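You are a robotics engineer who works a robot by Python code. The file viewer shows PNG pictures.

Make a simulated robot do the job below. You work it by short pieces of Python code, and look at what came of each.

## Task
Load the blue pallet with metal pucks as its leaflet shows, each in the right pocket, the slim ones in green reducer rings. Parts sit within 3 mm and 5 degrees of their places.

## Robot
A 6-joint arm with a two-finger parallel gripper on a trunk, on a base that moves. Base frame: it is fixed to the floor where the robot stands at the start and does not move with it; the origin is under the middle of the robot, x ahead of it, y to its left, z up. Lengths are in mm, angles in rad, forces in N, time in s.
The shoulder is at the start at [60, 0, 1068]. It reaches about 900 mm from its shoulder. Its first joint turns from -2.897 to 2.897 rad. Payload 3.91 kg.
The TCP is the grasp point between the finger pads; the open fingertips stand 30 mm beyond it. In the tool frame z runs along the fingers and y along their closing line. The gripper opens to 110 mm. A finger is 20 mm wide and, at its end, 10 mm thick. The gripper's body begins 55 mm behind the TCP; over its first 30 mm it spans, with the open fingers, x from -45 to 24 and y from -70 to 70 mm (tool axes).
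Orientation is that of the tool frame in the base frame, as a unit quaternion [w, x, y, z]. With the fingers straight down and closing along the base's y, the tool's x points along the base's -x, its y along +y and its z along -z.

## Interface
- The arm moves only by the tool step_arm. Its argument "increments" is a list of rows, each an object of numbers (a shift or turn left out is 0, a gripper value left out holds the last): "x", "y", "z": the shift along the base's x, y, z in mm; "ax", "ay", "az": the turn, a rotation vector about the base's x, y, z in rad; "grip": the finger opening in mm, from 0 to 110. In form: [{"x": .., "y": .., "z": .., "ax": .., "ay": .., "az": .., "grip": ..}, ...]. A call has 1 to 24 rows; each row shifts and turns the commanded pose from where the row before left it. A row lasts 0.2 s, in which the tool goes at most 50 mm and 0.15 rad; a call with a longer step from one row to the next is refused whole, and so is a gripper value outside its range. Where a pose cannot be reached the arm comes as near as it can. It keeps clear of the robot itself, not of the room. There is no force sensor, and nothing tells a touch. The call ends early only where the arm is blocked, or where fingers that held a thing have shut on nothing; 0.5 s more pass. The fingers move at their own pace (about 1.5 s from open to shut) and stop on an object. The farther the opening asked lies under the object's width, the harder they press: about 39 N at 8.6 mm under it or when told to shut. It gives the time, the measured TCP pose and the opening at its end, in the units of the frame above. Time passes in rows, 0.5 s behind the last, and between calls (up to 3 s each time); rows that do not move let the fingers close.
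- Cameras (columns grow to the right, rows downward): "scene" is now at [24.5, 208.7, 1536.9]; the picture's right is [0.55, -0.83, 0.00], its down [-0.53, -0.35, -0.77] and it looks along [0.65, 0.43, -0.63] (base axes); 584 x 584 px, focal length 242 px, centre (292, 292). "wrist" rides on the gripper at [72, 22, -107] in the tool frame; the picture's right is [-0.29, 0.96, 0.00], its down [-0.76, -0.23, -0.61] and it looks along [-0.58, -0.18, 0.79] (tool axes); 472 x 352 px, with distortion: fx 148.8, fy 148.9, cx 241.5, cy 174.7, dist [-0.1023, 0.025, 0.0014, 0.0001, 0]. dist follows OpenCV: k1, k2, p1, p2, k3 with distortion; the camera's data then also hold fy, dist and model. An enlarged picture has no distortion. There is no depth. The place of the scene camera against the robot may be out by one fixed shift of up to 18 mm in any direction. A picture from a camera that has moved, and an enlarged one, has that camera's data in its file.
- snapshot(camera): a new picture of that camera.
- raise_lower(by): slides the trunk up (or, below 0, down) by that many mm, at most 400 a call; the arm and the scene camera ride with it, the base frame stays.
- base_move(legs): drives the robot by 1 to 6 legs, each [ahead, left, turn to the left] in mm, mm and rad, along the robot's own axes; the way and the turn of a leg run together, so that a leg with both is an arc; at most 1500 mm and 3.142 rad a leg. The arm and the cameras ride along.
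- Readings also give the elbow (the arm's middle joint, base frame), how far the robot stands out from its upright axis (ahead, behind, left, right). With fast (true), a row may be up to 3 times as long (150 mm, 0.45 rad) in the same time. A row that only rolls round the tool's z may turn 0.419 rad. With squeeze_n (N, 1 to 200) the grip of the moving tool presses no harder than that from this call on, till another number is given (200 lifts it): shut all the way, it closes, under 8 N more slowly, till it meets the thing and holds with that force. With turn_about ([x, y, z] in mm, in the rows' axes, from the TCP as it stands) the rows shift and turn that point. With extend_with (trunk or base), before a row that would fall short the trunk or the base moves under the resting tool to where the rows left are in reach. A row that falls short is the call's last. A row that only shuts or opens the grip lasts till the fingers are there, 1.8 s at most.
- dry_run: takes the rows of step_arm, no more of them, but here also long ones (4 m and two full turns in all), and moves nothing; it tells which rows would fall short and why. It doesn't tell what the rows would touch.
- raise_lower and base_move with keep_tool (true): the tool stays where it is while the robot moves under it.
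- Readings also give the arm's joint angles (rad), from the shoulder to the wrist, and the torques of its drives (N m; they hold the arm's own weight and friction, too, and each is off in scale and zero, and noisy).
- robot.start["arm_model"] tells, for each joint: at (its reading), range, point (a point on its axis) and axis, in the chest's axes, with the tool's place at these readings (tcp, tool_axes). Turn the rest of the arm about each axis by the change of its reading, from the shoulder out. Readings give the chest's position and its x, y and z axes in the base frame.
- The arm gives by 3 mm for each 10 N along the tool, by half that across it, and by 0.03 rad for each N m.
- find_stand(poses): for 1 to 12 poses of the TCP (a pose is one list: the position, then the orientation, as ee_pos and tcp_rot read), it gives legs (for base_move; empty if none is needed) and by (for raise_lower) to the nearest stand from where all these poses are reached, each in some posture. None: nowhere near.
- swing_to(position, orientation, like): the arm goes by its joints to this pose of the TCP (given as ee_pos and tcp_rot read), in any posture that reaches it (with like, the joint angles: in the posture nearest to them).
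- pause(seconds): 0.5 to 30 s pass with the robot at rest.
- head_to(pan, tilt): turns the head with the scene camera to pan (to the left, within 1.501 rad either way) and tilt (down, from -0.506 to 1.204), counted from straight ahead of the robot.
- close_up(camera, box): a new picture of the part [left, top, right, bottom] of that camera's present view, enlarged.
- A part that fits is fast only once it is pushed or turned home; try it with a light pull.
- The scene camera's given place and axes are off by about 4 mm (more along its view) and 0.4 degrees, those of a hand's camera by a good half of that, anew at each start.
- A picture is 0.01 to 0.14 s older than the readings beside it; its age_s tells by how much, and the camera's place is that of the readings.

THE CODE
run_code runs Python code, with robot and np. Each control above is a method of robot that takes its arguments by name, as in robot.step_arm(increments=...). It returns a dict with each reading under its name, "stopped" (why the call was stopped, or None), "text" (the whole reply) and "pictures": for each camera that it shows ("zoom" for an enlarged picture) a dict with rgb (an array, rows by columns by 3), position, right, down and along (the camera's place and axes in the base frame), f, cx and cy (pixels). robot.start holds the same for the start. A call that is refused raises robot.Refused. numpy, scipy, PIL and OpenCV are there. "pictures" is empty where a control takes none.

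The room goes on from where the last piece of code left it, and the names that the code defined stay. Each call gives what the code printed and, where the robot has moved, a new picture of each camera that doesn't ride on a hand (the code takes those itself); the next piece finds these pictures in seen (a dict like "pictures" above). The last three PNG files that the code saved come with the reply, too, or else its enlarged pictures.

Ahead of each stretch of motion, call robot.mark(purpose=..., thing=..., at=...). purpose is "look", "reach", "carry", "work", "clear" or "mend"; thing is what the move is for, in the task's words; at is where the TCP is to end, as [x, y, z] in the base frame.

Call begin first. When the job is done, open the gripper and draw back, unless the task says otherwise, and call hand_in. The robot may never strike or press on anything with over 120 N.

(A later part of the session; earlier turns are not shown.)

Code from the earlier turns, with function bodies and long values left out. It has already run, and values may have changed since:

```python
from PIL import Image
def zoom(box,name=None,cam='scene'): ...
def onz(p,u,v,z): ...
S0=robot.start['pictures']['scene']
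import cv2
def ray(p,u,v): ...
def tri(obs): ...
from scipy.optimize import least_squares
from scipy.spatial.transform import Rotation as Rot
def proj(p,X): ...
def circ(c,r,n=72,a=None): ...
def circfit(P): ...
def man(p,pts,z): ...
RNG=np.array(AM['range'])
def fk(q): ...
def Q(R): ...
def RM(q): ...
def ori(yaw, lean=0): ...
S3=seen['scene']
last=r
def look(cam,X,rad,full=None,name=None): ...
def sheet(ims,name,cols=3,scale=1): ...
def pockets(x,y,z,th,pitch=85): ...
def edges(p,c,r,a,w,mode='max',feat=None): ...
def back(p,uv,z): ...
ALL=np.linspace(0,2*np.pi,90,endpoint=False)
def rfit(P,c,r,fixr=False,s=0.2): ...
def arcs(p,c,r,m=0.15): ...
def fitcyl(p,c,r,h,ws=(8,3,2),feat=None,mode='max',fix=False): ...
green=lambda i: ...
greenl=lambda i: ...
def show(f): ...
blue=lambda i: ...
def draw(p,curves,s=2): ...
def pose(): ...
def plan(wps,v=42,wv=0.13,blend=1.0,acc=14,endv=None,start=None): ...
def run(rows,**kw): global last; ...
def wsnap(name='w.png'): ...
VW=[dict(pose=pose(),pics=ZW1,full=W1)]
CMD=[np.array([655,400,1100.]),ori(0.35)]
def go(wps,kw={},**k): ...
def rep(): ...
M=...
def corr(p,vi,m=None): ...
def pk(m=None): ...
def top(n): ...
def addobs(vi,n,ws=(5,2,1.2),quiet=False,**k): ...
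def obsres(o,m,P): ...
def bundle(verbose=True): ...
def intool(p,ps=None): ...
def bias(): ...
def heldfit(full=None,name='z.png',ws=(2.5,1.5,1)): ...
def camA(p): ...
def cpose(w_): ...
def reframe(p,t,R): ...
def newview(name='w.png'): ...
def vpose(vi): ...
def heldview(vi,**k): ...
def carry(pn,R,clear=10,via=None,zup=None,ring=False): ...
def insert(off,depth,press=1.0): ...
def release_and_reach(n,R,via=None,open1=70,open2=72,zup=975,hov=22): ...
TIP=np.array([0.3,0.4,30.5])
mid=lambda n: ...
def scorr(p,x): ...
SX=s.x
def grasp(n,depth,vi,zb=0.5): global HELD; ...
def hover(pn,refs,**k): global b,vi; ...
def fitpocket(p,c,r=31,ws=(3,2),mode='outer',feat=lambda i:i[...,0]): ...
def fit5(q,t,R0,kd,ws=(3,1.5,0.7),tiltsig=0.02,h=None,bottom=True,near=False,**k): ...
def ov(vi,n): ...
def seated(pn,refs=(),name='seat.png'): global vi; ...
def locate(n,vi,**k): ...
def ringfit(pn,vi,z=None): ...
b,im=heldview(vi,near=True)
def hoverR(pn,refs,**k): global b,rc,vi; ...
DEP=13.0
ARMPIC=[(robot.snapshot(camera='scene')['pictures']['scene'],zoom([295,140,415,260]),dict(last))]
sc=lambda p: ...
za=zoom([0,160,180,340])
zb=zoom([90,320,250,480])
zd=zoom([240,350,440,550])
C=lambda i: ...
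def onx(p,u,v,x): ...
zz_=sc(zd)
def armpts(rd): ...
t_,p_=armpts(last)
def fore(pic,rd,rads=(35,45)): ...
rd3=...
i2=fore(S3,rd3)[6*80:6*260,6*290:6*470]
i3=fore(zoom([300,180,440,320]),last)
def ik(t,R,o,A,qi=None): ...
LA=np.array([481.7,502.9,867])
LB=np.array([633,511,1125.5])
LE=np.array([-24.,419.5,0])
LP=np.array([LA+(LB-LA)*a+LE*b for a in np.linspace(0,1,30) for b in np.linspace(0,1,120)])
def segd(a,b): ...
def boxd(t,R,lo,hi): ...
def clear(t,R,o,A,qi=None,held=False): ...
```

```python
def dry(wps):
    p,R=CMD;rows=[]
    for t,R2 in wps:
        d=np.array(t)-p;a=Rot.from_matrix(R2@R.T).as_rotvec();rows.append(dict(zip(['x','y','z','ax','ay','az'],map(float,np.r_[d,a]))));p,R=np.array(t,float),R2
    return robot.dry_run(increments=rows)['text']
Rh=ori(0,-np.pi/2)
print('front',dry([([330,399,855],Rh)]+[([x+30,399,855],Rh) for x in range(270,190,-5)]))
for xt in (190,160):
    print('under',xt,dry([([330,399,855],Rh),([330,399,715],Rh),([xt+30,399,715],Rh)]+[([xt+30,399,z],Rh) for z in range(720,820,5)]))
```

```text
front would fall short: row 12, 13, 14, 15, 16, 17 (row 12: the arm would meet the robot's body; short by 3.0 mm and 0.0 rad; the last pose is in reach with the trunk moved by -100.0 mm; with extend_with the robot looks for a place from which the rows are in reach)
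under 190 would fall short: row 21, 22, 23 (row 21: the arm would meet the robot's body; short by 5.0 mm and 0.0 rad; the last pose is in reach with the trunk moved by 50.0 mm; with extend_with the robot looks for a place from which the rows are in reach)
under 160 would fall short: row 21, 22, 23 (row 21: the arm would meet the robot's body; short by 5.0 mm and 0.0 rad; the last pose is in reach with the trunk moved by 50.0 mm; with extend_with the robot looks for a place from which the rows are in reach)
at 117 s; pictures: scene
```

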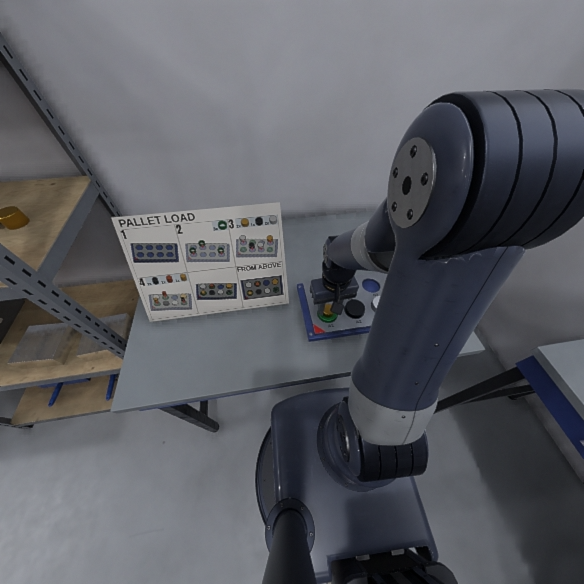

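```python
Rc=ori(0.4,0.08);p=CMD[0].copy()
robot.mark(purpose='clear',thing='slim brass puck',at=[float(p[0]),float(p[1]),1000.])
run([{'grip':54}])
tg=top('scop')-[0,0,11]-Rc@TIP
robot.mark(purpose='reach',thing='slim copper puck',at=[float(v) for v in tg])
go([([p[0],p[1],1000],CMD[1]),([470,420,1115],Rc)])
r=robot.raise_lower(by=80);print(r['stopped'],r['ee_pos'],r['chest position'],r['trunk travel left (down, up)'])
assert r['chest position'][2]>1143
r=robot.base_move(legs=[[81,213,0]]);last=r;print(r['text'])
vi=newview()
```

```text
t 117.7 pos [415.8, 396.8, 938.6] rot [-0.001, -0.051, 0.999, 0.002] open 53.9 stop None n 1 chest z 1067.9 tq [0.94, -9.86, -0.11, -5.26, -0.11, -0.16, 0.05]
t 119.8 pos [467.5, 419.9, 1115.4] rot [0.04, -0.198, 0.979, 0.007] open 53.9 stop None n 8 chest z 1067.9 tq [0.32, -7.72, -0.37, -8.07, 0.01, -0.22, 0.05]
   meas-cmd [-2.5 -0.1  0.4] [-1.49 -1.97 -0.97]
None [468.1, 420.3, 1194.8] [34.1, 400.3, 1147.3] [-588.0, 2.0]
time: 123.3
ee_pos: [547.4, 632.8, 1197.3]
tcp_rot: [0.041, -0.197, 0.98, 0.008]
opening: 53.9
joint angles: [-0.035, 0.187, 0.0, 1.628, 0.03, 1.248, -0.367]
joint torques: [1.1, -8.7, -0.34, -8.1, 0.03, -0.24, -0.03]
elbow: [210.9, 615.0, 1510.7]
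trunk travel left (down, up): [-588.0, 2.0]
robot x, y, heading: [115.3, 612.9, 0.005]
stands out: [476.0, 296.0, 296.0, 296.0]
chest position: [114.7, 612.8, 1147.7]
chest axes: [[1.0, 0.0029, -0.0004], [-0.0029, 1.0, -0.0006], [0.0004, 0.0006, 1.0]]
head pan, tilt: [-0.101, 0.949]
at 123 s; pictures: scene, w.png
```

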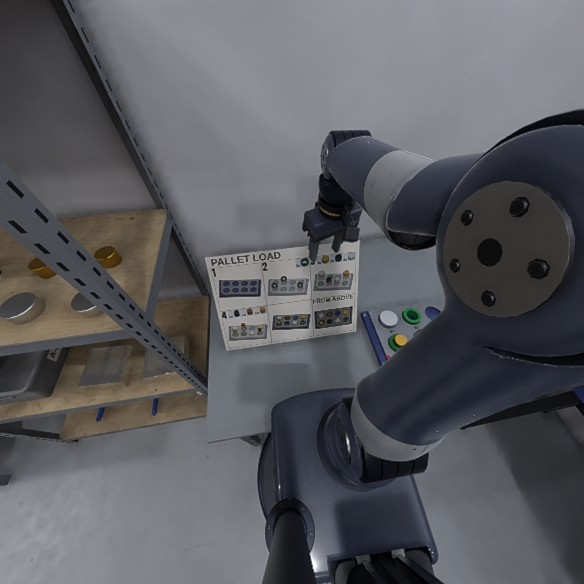

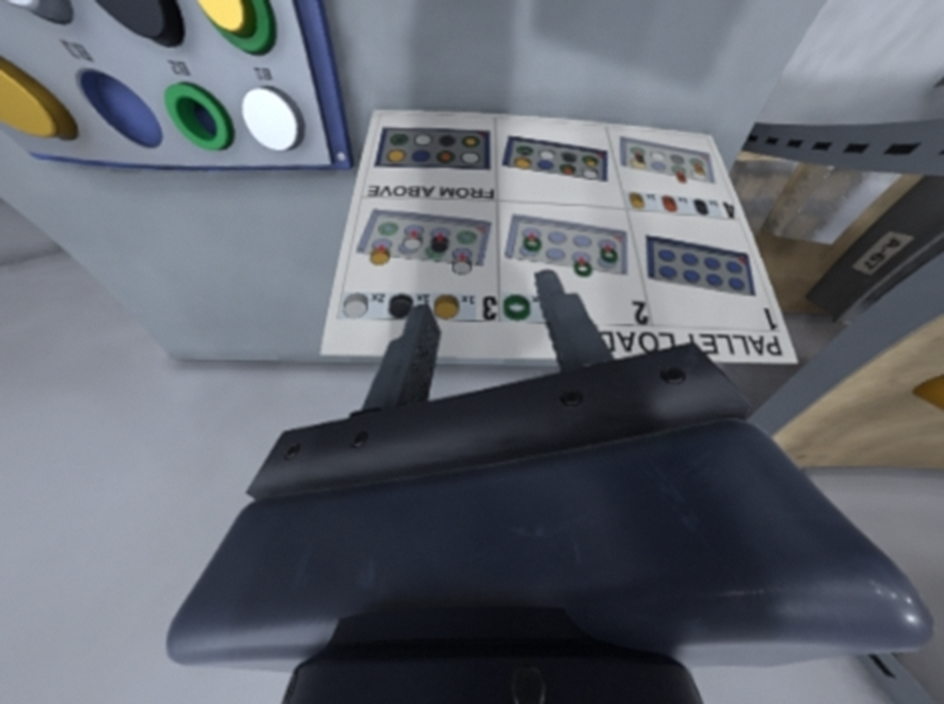

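```python
q=corr(VW[vi]['full'],None)
z=look('wrist',pk()['B3'],42,VW[vi]['full']);c,r_,uv,sd=fitpocket(corr(z,None),pk()['B3'],M['rp'],ws=(8,4,2,1));print('B3',c-pk()['B3'],r_,len(uv),sd)
cr=ringfit('B2',vi)
print('TR',onz(q,321/2,354/2,1125),'TL',onz(q,797/2,362/2,1125),'BR',onz(q,374/2,111/2,867),'BL',onz(q,713/2,135/2,867))
t,R=vpose(vi);print(t,1000*Rot.from_matrix(R@Rc.T).as_rotvec())
CMD[0]=t-np.array([-1.5,-0.8,0.]);CMD[1]=Rot.from_euler('z',-0.0014).as_matrix()@Rc
O=np.array(last['chest position']);A_=np.array(last['chest axes']).T
def check(rows,held=False):
    p,R=CMD[0].copy(),CMD[1].copy();qq=np.array(last['joint angles'])
    for r in rows:
        p=p+[r.get(k,0) for k in 'xyz'];R=Rot.from_rotvec([r.get(k,0) for k in('ax','ay','az')]).as_matrix()@R
        qq,e,c=clear(p,R,O,A_,qq,held);print(p.round(0),'j4 %.2f e %.1f'%(qq[3],e),c.round(0))
    print(robot.dry_run(increments=rows)['text'])
tg=top('scop')+[0,0,26]-Rc@TIP
wps=[([735,835,1185],Rc),([tg[0],tg[1],1070],Rc),(tg,Rc)]
check(plan(wps,start=tuple(CMD),endv=11))
```

```text
B3 [ 0.02 -1.11  0.  ] 29.957456656069297 89 0.07034138154840738
B2 ring top rel. pocket [ 0.3   0.02 13.2 ] [-1.35  1.75] 0.03
TR [ 632.24  512.26 1125.  ] TL [ 607.24  931.24 1125.  ] BR [483.13 503.83 867.  ] BL [457.13 923.38 867.  ]
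[ 546.83  632.56 1196.58] [-1.38 -3.61 -2.63]
[ 555.  640. 1196.] j4 1.60 e 0.0 [249. 370. 489. 158. 129.  58. 185.]
[ 570.  657. 1195.] j4 1.55 e 0.0 [244. 359. 475. 152. 127.  47. 175.]
[ 595.  684. 1194.] j4 1.46 e 0.0 [237. 340. 453. 143. 123.  38. 162.]
[ 622.  713. 1192.] j4 1.36 e 0.0 [232. 319. 426. 138. 119.  35. 152.]
[ 650.  743. 1190.] j4 1.23 e 0.0 [231. 297. 398. 138. 117.  33. 147.]
[ 677.  772. 1189.] j4 1.09 e 0.0 [232. 275. 367. 141. 116.  46. 143.]
[ 704.  802. 1186.] j4 0.94 e 0.0 [231. 252. 334. 149. 118.  69. 138.]
[ 727.  827. 1175.] j4 0.80 e 0.0 [218. 228. 300. 150. 116.  88. 126.]
[ 743.  847. 1151.] j4 0.72 e 0.0 [196. 200. 270. 141. 108. 104. 103.]
[ 755.  863. 1117.] j4 0.68 e 0.0 [167. 171. 244. 125.  97. 113.  73.]
[ 764.  875. 1081.] j4 0.65 e 0.0 [137. 141. 219. 113.  96. 120.  47.]
[ 768.  882. 1042.] j4 0.66 e 0.0 [108. 113. 198. 103.  98. 128.  38.]
[ 769.  883. 1006.] j4 0.68 e 0.0 [ 81.  89. 182.  99.  96. 142.  36.]
[769. 883. 979.] j4 0.70 e 0.0 [ 61.  71. 170.  97. 100. 155.  34.]
[769. 883. 963.] j4 0.70 e 0.0 [ 50.  60. 162.  96. 106. 163.  36.]
[769. 883. 958.] j4 0.70 e 0.0 [ 46.  56. 159.  96. 108. 165.  38.]
every row is in reach
at 123 s; pictures: scene, 327_zoom.png, 328_zoom.png
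```

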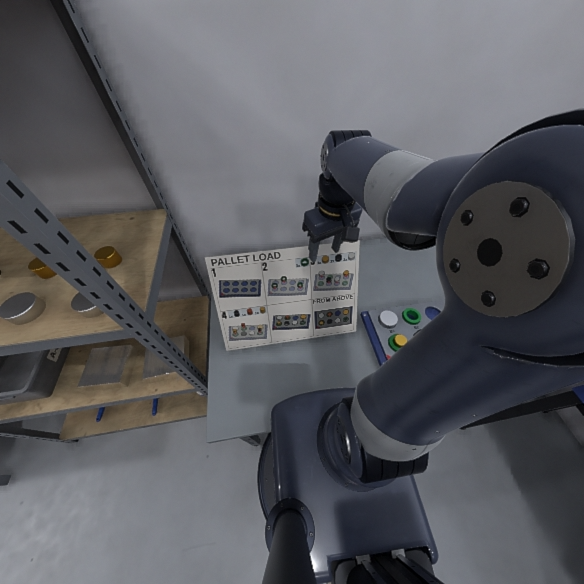

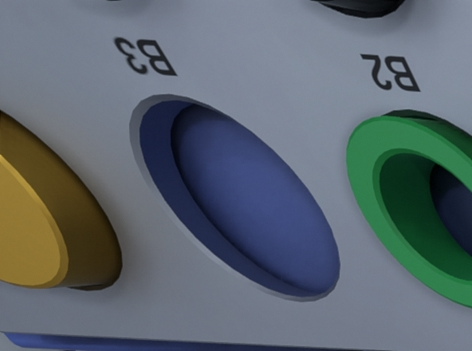

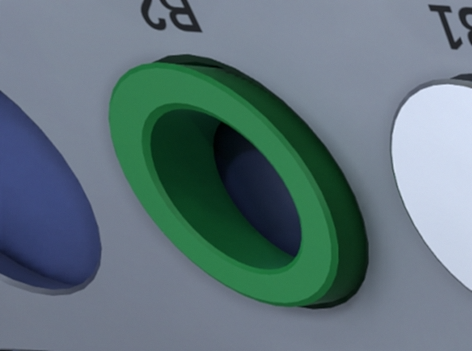

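```python
go(wps,endv=11)
vi=newview();locate('scop',vi,ws=(10,5,2,0.8),near=True)
t,R=vpose(vi);print(clear(top('scop')-[0,0,11.5]-R@TIP,R,np.array(last['chest position']),np.array(last['chest axes']).T,np.array(last['joint angles'])),last['joint angles'])
zoom([170,190,330,350],'s.png');
```

```text
t 127.5 pos [766.0, 883.1, 956.0] rot [0.041, -0.197, 0.98, 0.008] open 53.9 stop None n 16 chest z 1146.6 tq [1.16, -22.71, -0.27, -7.68, 0.04, -0.27, -0.07]
   meas-cmd [-2.69  0.3  -2.  ] [ 0.93 -3.44 -3.27]
located scop [778.84 890.02 901.39] vs [770.5  884.   901.57] inl 129 130 pose-cmd [-1.19 -1.44 -2.62]
(array([-0.43,  1.29,  0.  ,  0.65, -0.  ,  1.12,  0.03]), np.float64(3.7895756927132785e-13), array([ 18.25,  22.67, 129.55, 101.38, 134.59, 191.83,  63.78])) [-0.424, 1.199, 0.0, 0.733, -0.003, 1.127, 0.033]
at 128 s; pictures: scene, w.png, z.png, s.png
```

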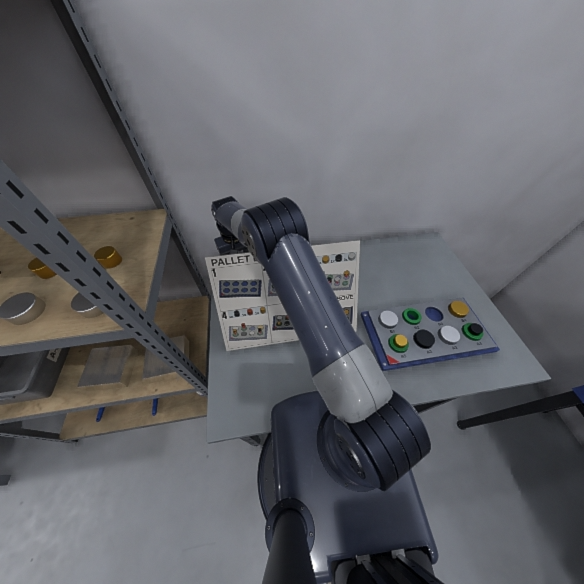

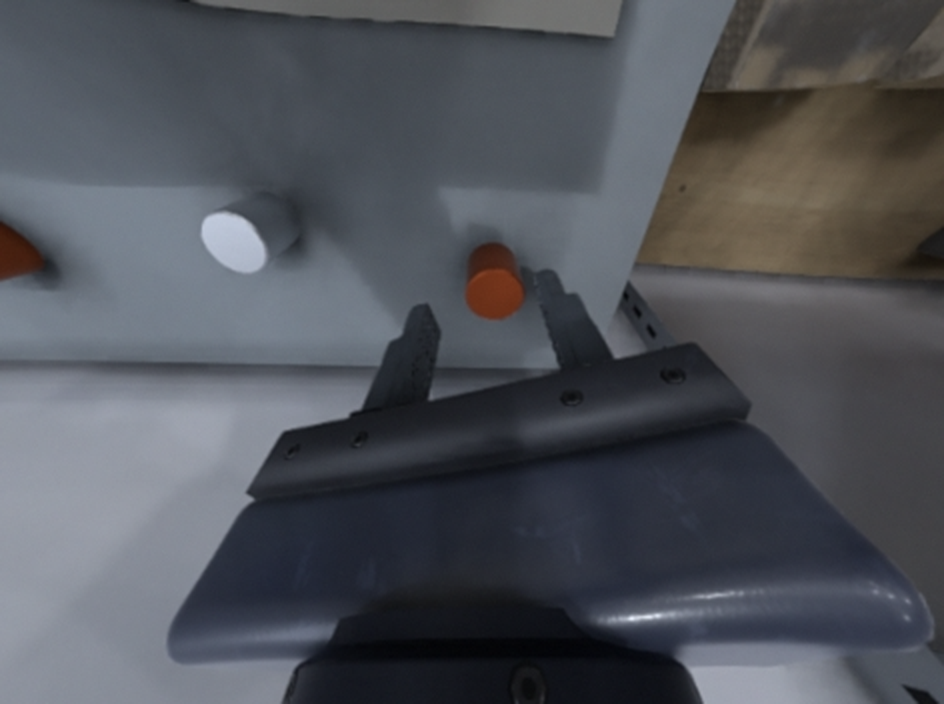

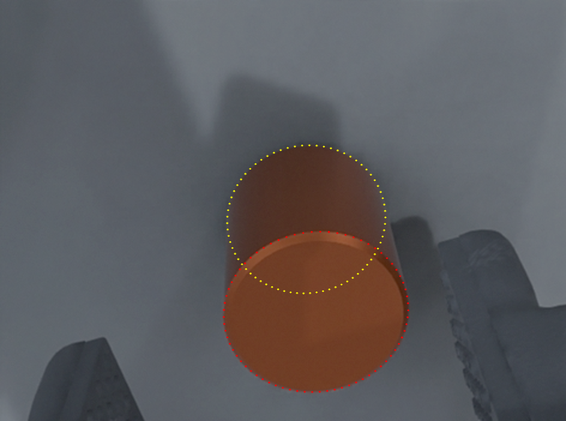

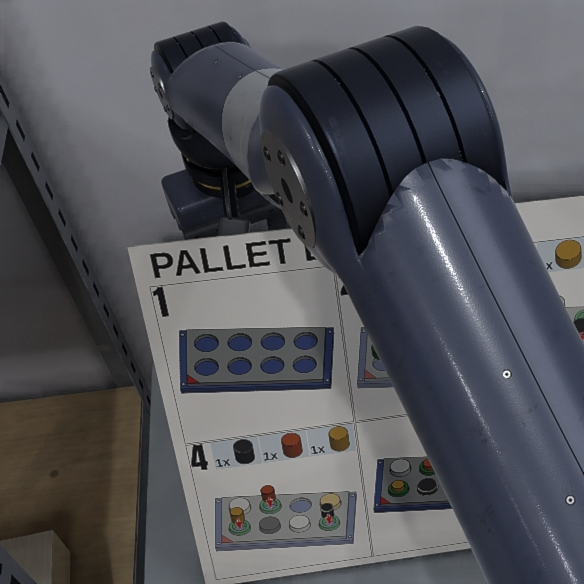

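```python
BIAS=np.array([-1.4,-1.5,-1.0])
im0=grasp('scop',12,vi);sheet([im0],'z.png',scale=0.6)
Rp=ori(0.1,0.08)
P=pk()['B2']+[0,0,12.4];tgt=P+[0,0,11+M['h_slim']]-Rp@HELD['top']-np.array([-1.4,-1.7,0])
p=CMD[0]
wps=[([p[0]-3,p[1]-2,1060],CMD[1]),([745,800,1225],CMD[1]),([590,460,1225],ori(0.2,0.08)),([tgt[0],tgt[1],1075],Rp),(tgt,Rp)]
rows=plan(wps,start=tuple(CMD),v=48,acc=16,endv=12);print(len(rows));check(rows[:24],True)
```

```text
t 129.0 pos [777.6, 889.4, 921.2] rot [0.041, -0.197, 0.98, 0.008] open 53.9 stop None n 5 chest z 1146.6 tq [0.75, -23.74, -0.24, -7.61, 0.04, -0.25, 0.06]
   tgt err [ 0.9  -0.96  0.07]
t 129.7 pos [777.1, 889.6, 921.3] rot [0.04, -0.197, 0.98, 0.007] open 34.8 stop None n 1 chest z 1146.6 tq [0.85, -23.18, -0.14, -7.05, 0.1, -0.22, 0.04]
   expected [-0.59  1.31 18.67] pose-cmd [-0.74 -2.21 -1.67]
held top(tool) [ 0.08  0.   19.6 ] tilt [-0.15  3.26] bottom [778.75 888.43 858.7 ] inl 77 90 sd 0.07
25
[778. 890. 933.] j4 0.62 e 0.0 [ 26.  29. 133. 103. 129. 183.  59.]
[777. 890. 959.] j4 0.63 e 0.0 [ 45.  49. 148. 105. 116. 169.  45.]
[ 776.  889. 1002.] j4 0.62 e 0.0 [ 76.  79. 169. 107. 104. 147.  44.]
[ 774.  884. 1047.] j4 0.61 e 0.0 [110. 112. 191. 111. 104. 129.  45.]
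[ 769.  871. 1091.] j4 0.62 e 0.0 [144. 144. 217. 122. 102. 122.  58.]
[ 762.  850. 1132.] j4 0.64 e 0.0 [177. 177. 243. 140. 109. 117.  89.]
[ 754.  828. 1173.] j4 0.65 e 0.0 [209. 207. 267. 164. 130. 111. 126.]
[ 745.  802. 1206.] j4 0.67 e 0.0 [237. 234. 291. 185. 151. 103. 157.]
[ 730.  768. 1223.] j4 0.77 e 0.0 [256. 257. 319. 192. 160.  92. 174.]
[ 711.  726. 1225.] j4 0.91 e 0.0 [264. 276. 349. 186. 156.  75. 177.]
[ 692.  683. 1225.] j4 1.03 e 0.0 [266. 292. 375. 179. 153.  57. 178.]
[ 672.  640. 1225.] j4 1.13 e 0.0 [266. 306. 397. 174. 152.  43. 180.]
[ 653.  598. 1225.] j4 1.21 e 0.0 [265. 320. 415. 172. 152.  36. 182.]
[ 633.  555. 1225.] j4 1.27 e 0.0 [265. 332. 430. 171. 153.  36. 185.]
[ 614.  512. 1225.] j4 1.31 e 0.0 [267. 342. 441. 173. 156.  39. 190.]
[ 594.  472. 1218.] j4 1.35 e 0.0 [266. 349. 449. 173. 151.  39. 193.]
[ 575.  438. 1199.] j4 1.41 e 0.0 [258. 349. 451. 169. 135.  51. 189.]
[ 557.  408. 1168.] j4 1.48 e 0.0 [245. 344. 449. 164. 115.  72. 184.]
[ 538.  379. 1137.] j4 1.54 e 0.0 [239. 338. 443. 166. 111.  97. 189.]
[ 519.  349. 1105.] j4 1.57 e 0.0 [239. 332. 434. 179. 125. 123. 202.]
[ 505.  328. 1069.] j4 1.60 e 0.0 [238. 322. 421. 190. 136. 141. 209.]
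[ 502.  322. 1031.] j4 1.63 e 0.0 [227. 306. 403. 184. 132. 143. 201.]
[ 502.  322. 1002.] j4 1.65 e 0.0 [216. 291. 386. 175. 124. 141. 190.]
[502. 322. 984.] j4 1.66 e 0.0 [209. 282. 376. 170. 120. 141. 184.]
every row is in reach
at 130 s; pictures: scene, z.png
```

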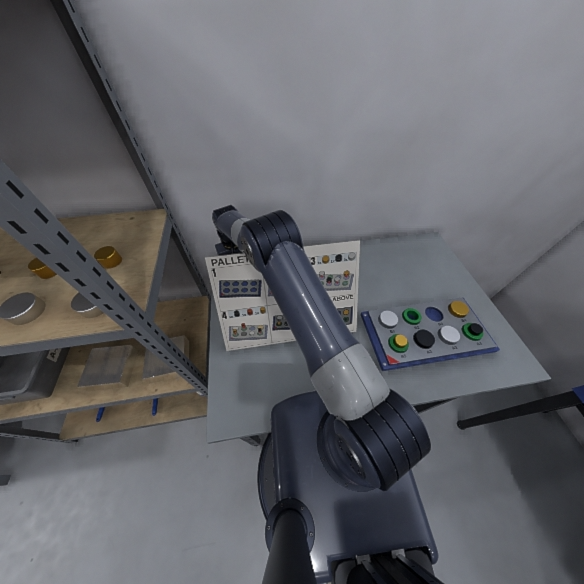

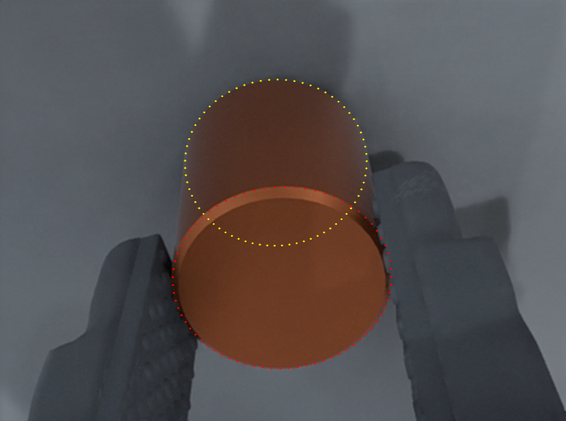

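```python
kw=dict(v=49.5,acc=17,endv=14);assert len(plan(wps,start=tuple(CMD),**kw))<=24
robot.mark(purpose='carry',thing='slim copper puck',at=[float(v) for v in tgt-[0,0,36.5]])
go(wps,**kw)
hoverR('B2',['B3'],near=True)
```

```text
t 135.4 pos [501.4, 321.7, 977.0] rot [0.041, -0.049, 0.998, 0.002] open 34.8 stop None n 24 chest z 1147.2 tq [1.05, -16.66, -0.42, -6.12, 0.03, -0.23, 0.01]
   meas-cmd [-0.17  0.09 -1.52] [ 0.18 -2.11 -1.88]
41 B3 [507.3  238.38 893.68] 60.19 88 0.06 
rms 0.095
held top(tool) [ 0.3  -0.09 19.17] tilt [-3.86 -1.34] bottom [503.8  321.08 917.24] inl 118 130 sd 0.06
ring top [501.86 320.01 906.55] rel model [ 0.12 -0.05  0.61] res 0.03 bore [-0.01  0.02 19.56] pocket [-0.22  0.25] | off [ 1.94  1.07 10.68] pose-cmd [ 0.82 -0.59 -0.27]
at 135 s; pictures: scene, w.png, z.png
```

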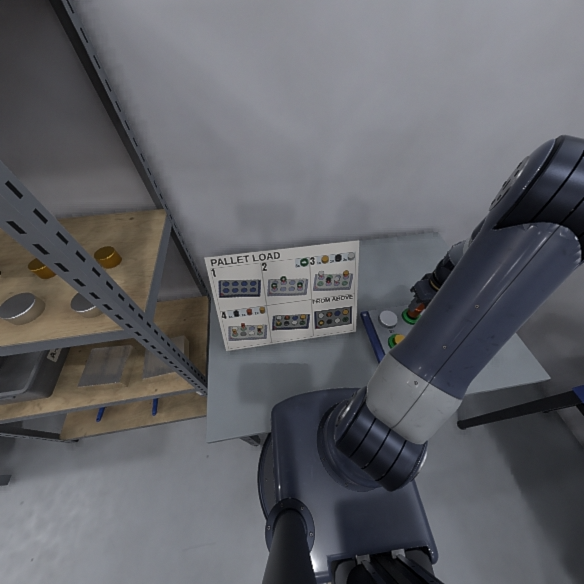

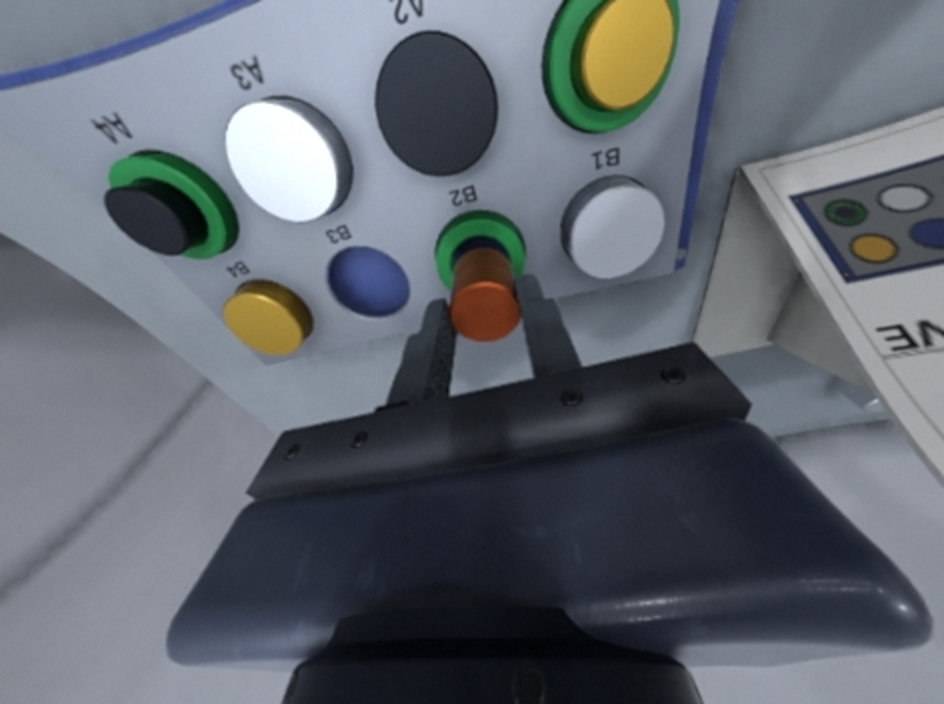

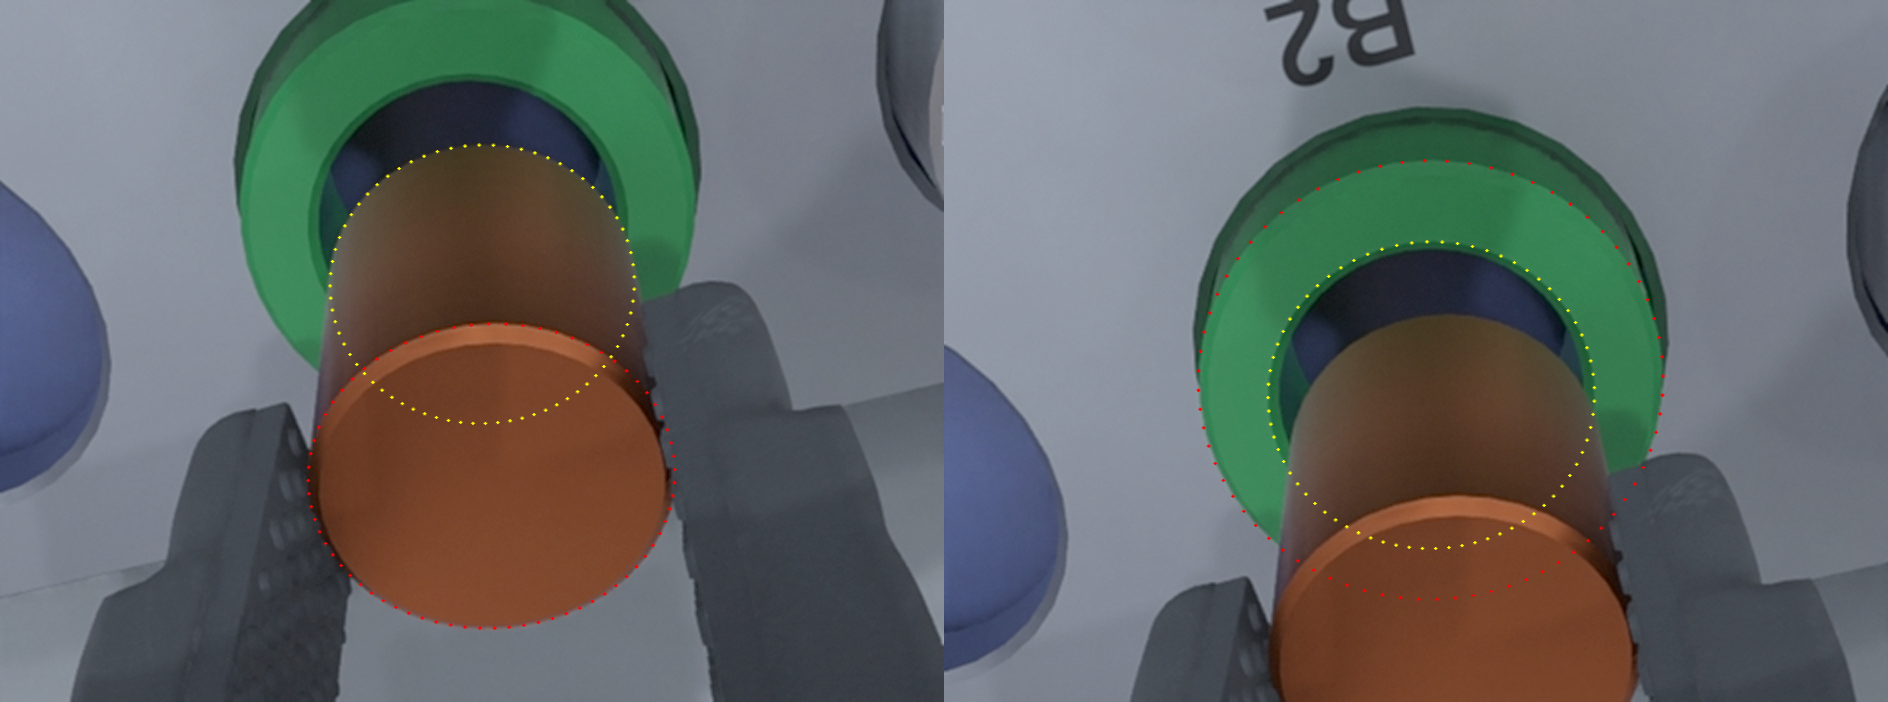

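```python
insert(b-rc,25.3,0.5)
assert seated('B2',['B3'])
p=CMD[0].copy();end=[float(p[0]-15),float(p[1]),1090.]
robot.mark(purpose='clear',thing='slim copper puck',at=end)
run([{'grip':56}])
go([([p[0],p[1],990],CMD[1]),(end,CMD[1],110)])
vi=newview()
```

```text
t 137.6 pos [498.0, 319.6, 941.6] rot [0.041, -0.049, 0.998, 0.002] open 34.8 stop None n 10 chest z 1147.3 tq [1.59, -15.05, -0.42, -4.28, -0.07, -0.31, -0.09]
   meas-cmd [-1.63 -0.93 -0.44] [ 0.18 -2.11 -1.88]
rms 0.095
bottom rel. floor [-1.36 -0.47 -0.13] slip of far edge 0.15 34 pose-cmd [-0.5  -0.93 -0.41]
t 138.4 pos [498.4, 321.3, 941.0] rot [0.041, -0.049, 0.998, 0.002] open 55.5 stop None n 1 chest z 1147.2 tq [0.81, -14.86, -0.27, -5.15, -0.02, -0.22, 0.03]
t 140.2 pos [482.9, 319.7, 1088.5] rot [0.042, -0.049, 0.998, -0.001] open 109.5 stop None n 7 chest z 1147.2 tq [0.95, -12.37, -0.57, -7.0, 0.04, -0.14, 0.02]
   meas-cmd [-1.73 -0.83 -1.5 ] [-5.7  -4.4  -2.13]
at 140 s; pictures: scene, seat.png, w.png
```

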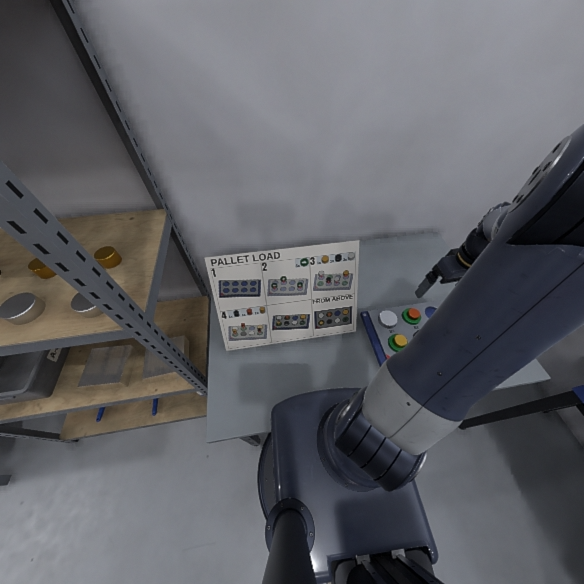

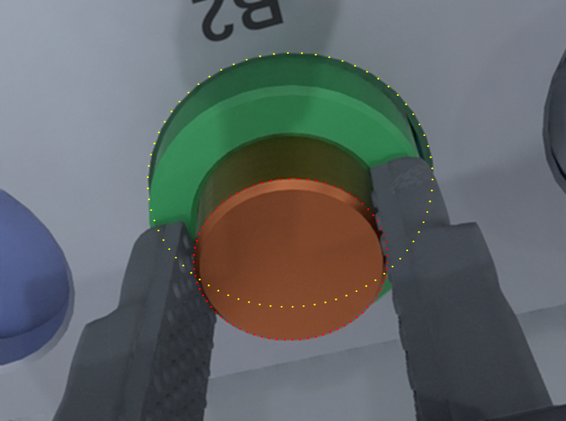

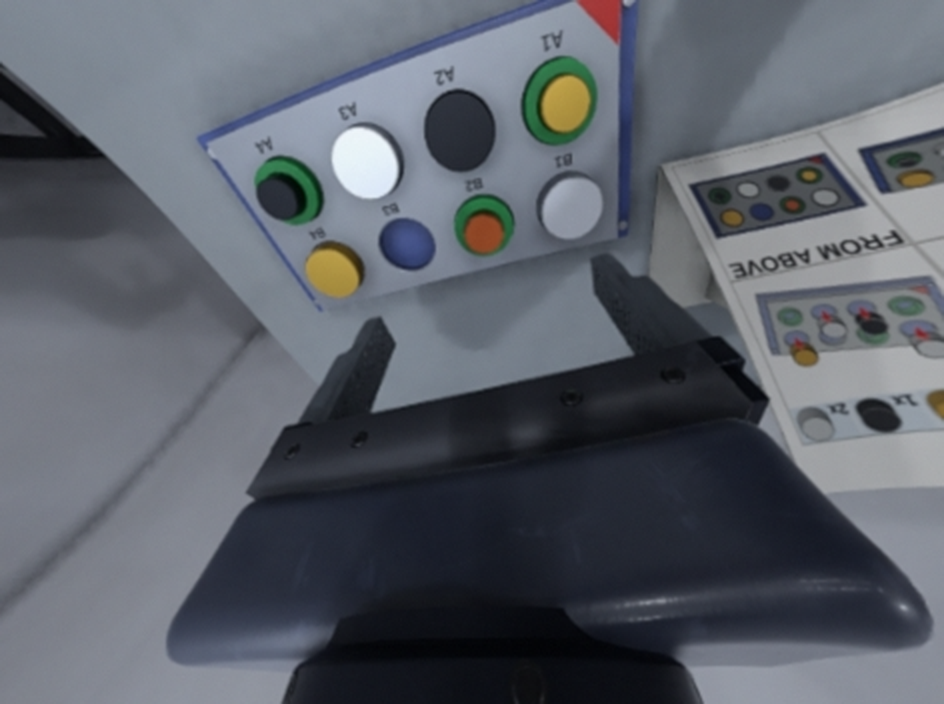

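```python
addobs(vi,'B3');bundle(False)
ims=[]
for pn,kd in [('A1','ring'),('B2','ring'),('A4','ring'),('B1','wide'),('A2','wide'),('A3','wide'),('B4','wide'),('A1','slim'),('B2','slim'),('A4','slim')]:
    t=pk()[pn]+[0,0,M['h_'+kd]-DEP];z=look('wrist',t,38,VW[vi]['full']);q=corr(z,vi)
    c,Ro,res,im=fit5(q,t,np.eye(3),kd,ws=(1.2,0.6),bottom=False,tiltsig=0.2)
    print(pn,kd,'offset',c-t,'at nominal height',(onz(q,*proj(q,c),t[2])-t)[:2],'tilt deg',np.degrees(np.linalg.norm(Ro[:2,2])).round(1),'res',np.median(abs(res)).round(2))
    ims.append(draw(q,[circ(t-[0,0,1],M['r_'+kd]),circ(pk()[pn],M['rp'])]))
sheet(ims[3:],'z.png',4,scale=0.5)
z=zoom([90,0,450,170],None,'wrist');Image.fromarray(z['rgb'][::-1,::-1]).resize((1180,878),Image.LANCZOS).save('w.png')
q=corr(VW[vi]['full'],vi);print('leaflet corner',onz(q,664/2,165/2,867))
```

```text
43 B3 [506.15 238.78 893.74] 59.71 88 0.05 
rms 0.094
A1 ring offset [ 0.31  0.16 -0.35] at nominal height [0.29 0.08] tilt deg 0.7 res 0.03
B2 ring offset [-0.47 -0.48 -0.46] at nominal height [-0.64 -0.46] tilt deg 0.1 res 0.03
A4 ring offset [ 0.39 -0.21 -0.51] at nominal height [0.34 0.12] tilt deg 0.3 res 0.02
B1 wide offset [ 2.42  2.02 -9.05] at nominal height [-0.69 -0.23] tilt deg 3.3 res 0.07
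A2 wide offset [ 1.13 -0.03 -2.99] at nominal height [0.92 0.16] tilt deg 5.8 res 0.07
A3 wide offset [  0.94  -3.59 -10.92] at nominal height [0.01 0.33] tilt deg 0.7 res 0.02
B4 wide offset [ 0.48 -1.79 -2.63] at nominal height [-0.57 -0.11] tilt deg 2.6 res 0.1
A1 slim offset [-0.17  0.99 -4.2 ] at nominal height [-0.38 -0.02] tilt deg 7.3 res 0.07
B2 slim offset [ 1.26 -0.28 -6.94] at nominal height [-1.33  0.05] tilt deg 4.9 res 0.06
A4 slim offset [0.5  0.86 1.34] at nominal height [ 0.65 -0.06] tilt deg 0.2 res 0.02
leaflet corner [482.58 505.7  867.  ]
at 140 s; pictures: z.png, w.png
```

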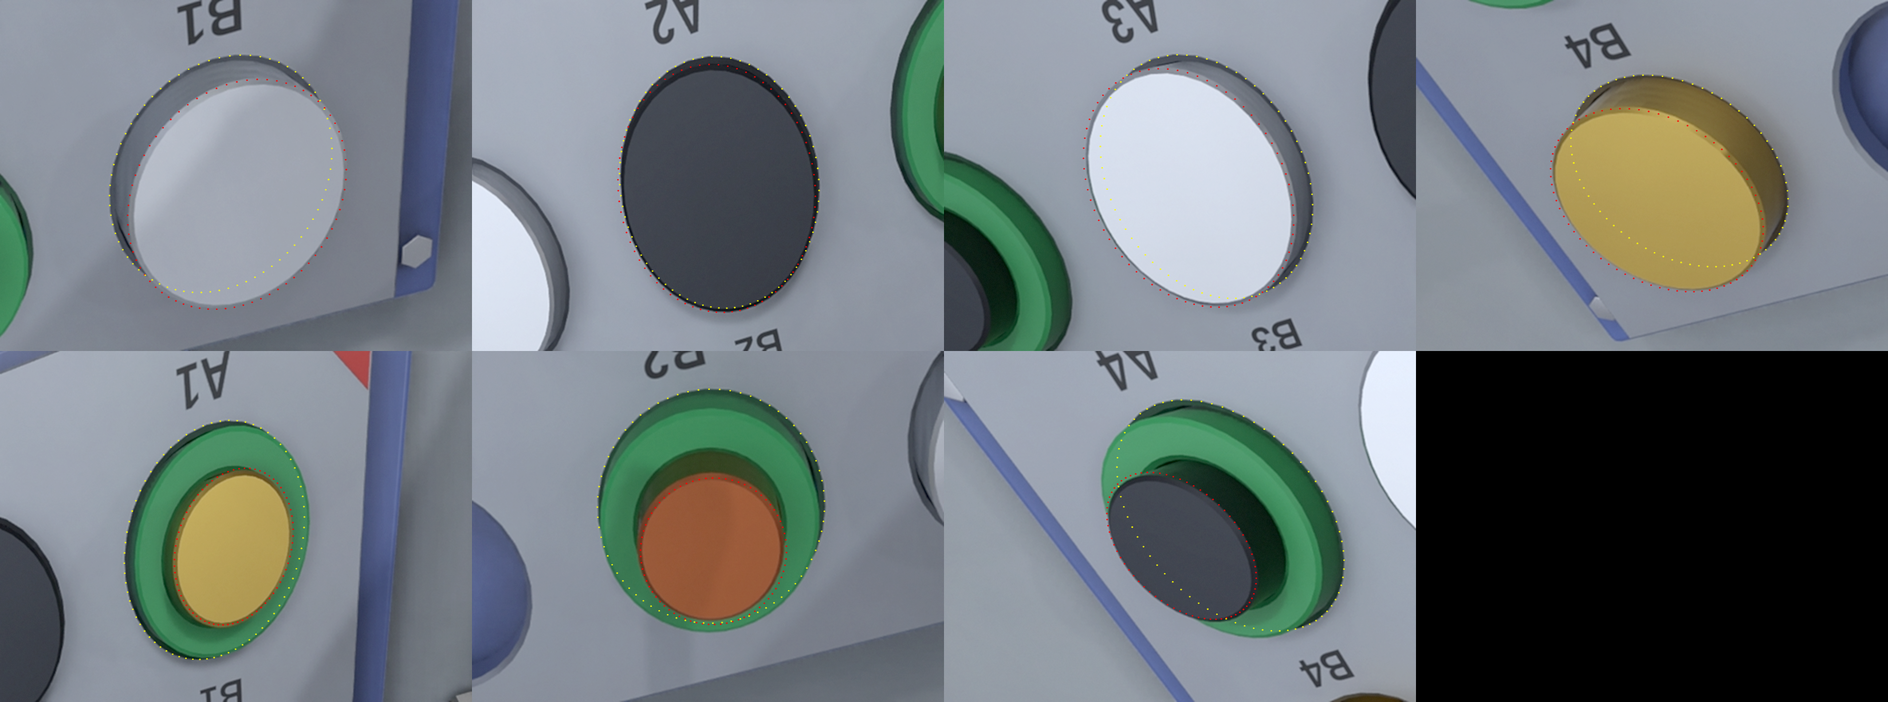

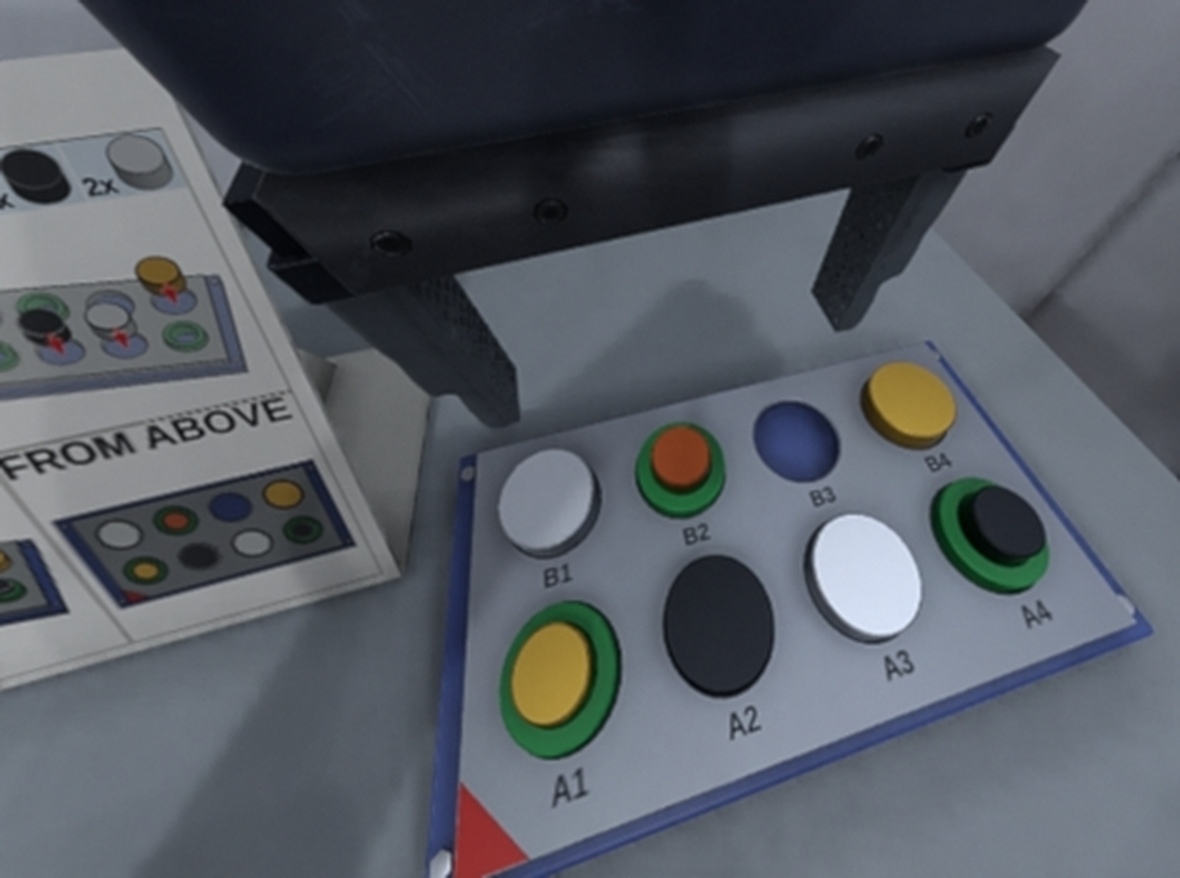

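```python
ims=[]
for pn,kd in [('B1','wide'),('A2','wide'),('A3','wide'),('B4','wide'),('A1','slim'),('B2','slim'),('A4','slim')]:
    t=pk()[pn]+[0,0,M['h_'+kd]-DEP];q=corr(look('wrist',t,38,VW[vi]['full']),vi);r=M['r_'+kd]-1.2;x=np.r_[t,0,0]
    fr=lambda x:reframe(q,x[:3],Rot.from_rotvec([x[3],x[4],0]).as_matrix())
    for w in (1.2,0.6,0.4):
        uv=edges(fr(x),[0,0,0],r,ALL,w,'fall')
        f=lambda x:np.linalg.norm(back(fr(x),uv,0)[:,:2],axis=1)-r
        x=least_squares(f,x,loss='cauchy',f_scale=0.1,x_scale=[1,1,1,.02,.02]).x
    print(pn,kd,'offset',x[:3]-t,'tilt deg',np.degrees(np.hypot(*x[3:])).round(1),'res',np.median(abs(f(x))).round(3),len(uv))
    ims.append(draw(fr(x),[circ([0,0,0],r)]))
sheet(ims,'z.png',4,scale=0.5)
```

```text
B1 wide offset [-0.14  0.35 -0.39] tilt deg 0.1 res 0.021 90
A2 wide offset [0.11 0.71 0.39] tilt deg 0.3 res 0.019 90
A3 wide offset [-0.14  0.92  0.58] tilt deg 0.2 res 0.017 90
B4 wide offset [-0.52  1.14  0.56] tilt deg 0.4 res 0.027 87
A1 slim offset [ 0.31 -0.82  1.97] tilt deg 0.3 res 0.015 90
B2 slim offset [-1.86 -0.33  2.17] tilt deg 0.3 res 0.015 90
A4 slim offset [0.42 1.37 2.26] tilt deg 0.4 res 0.029 69
at 140 s; pictures: z.png
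```

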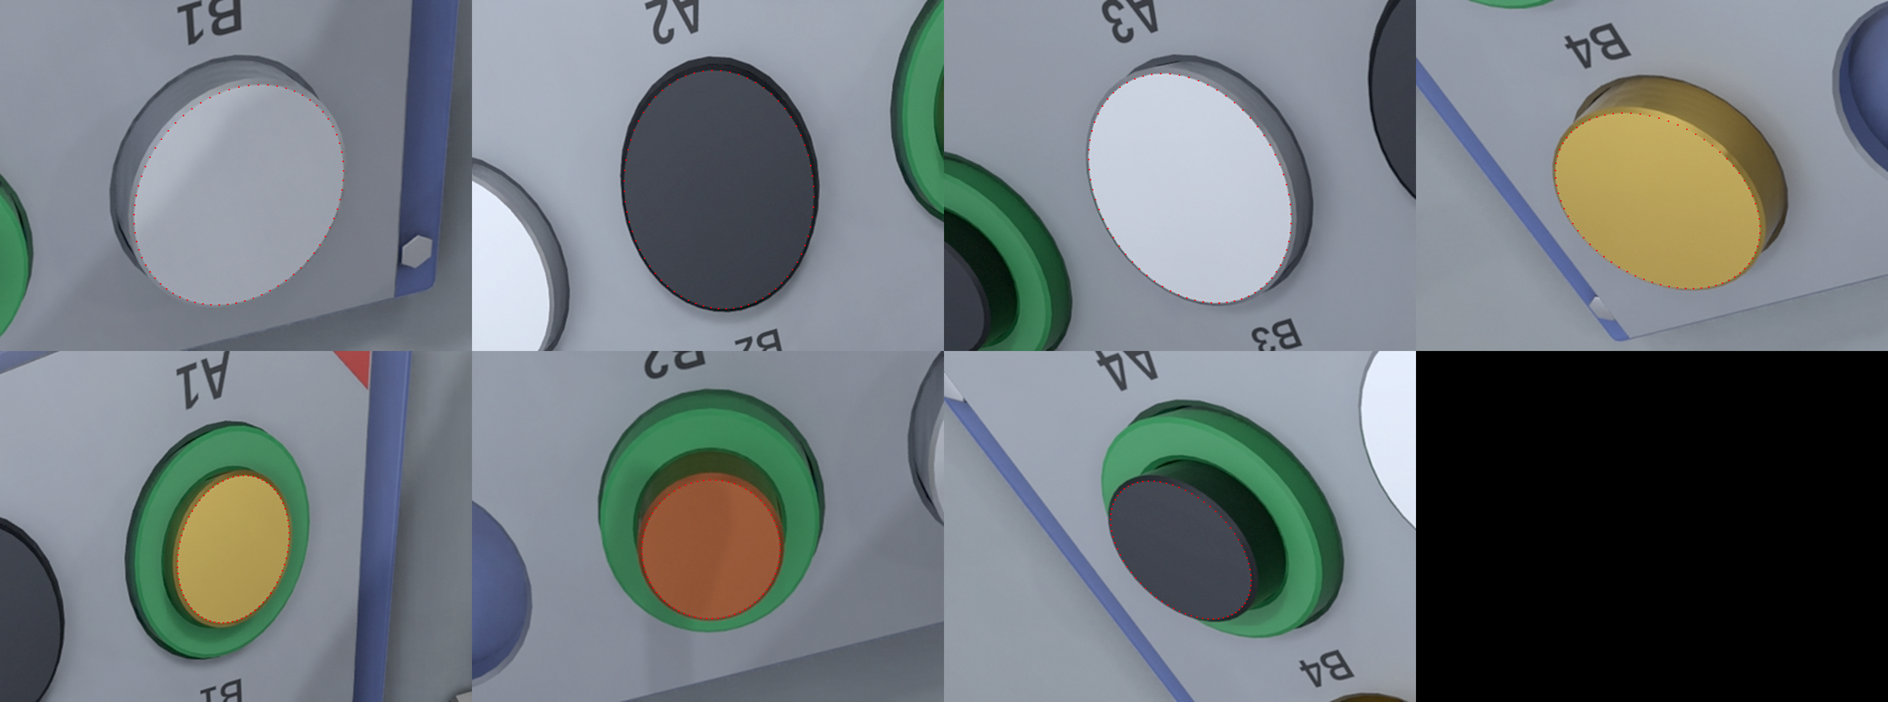

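Request:
hand_in()

```text
Handed in.
```

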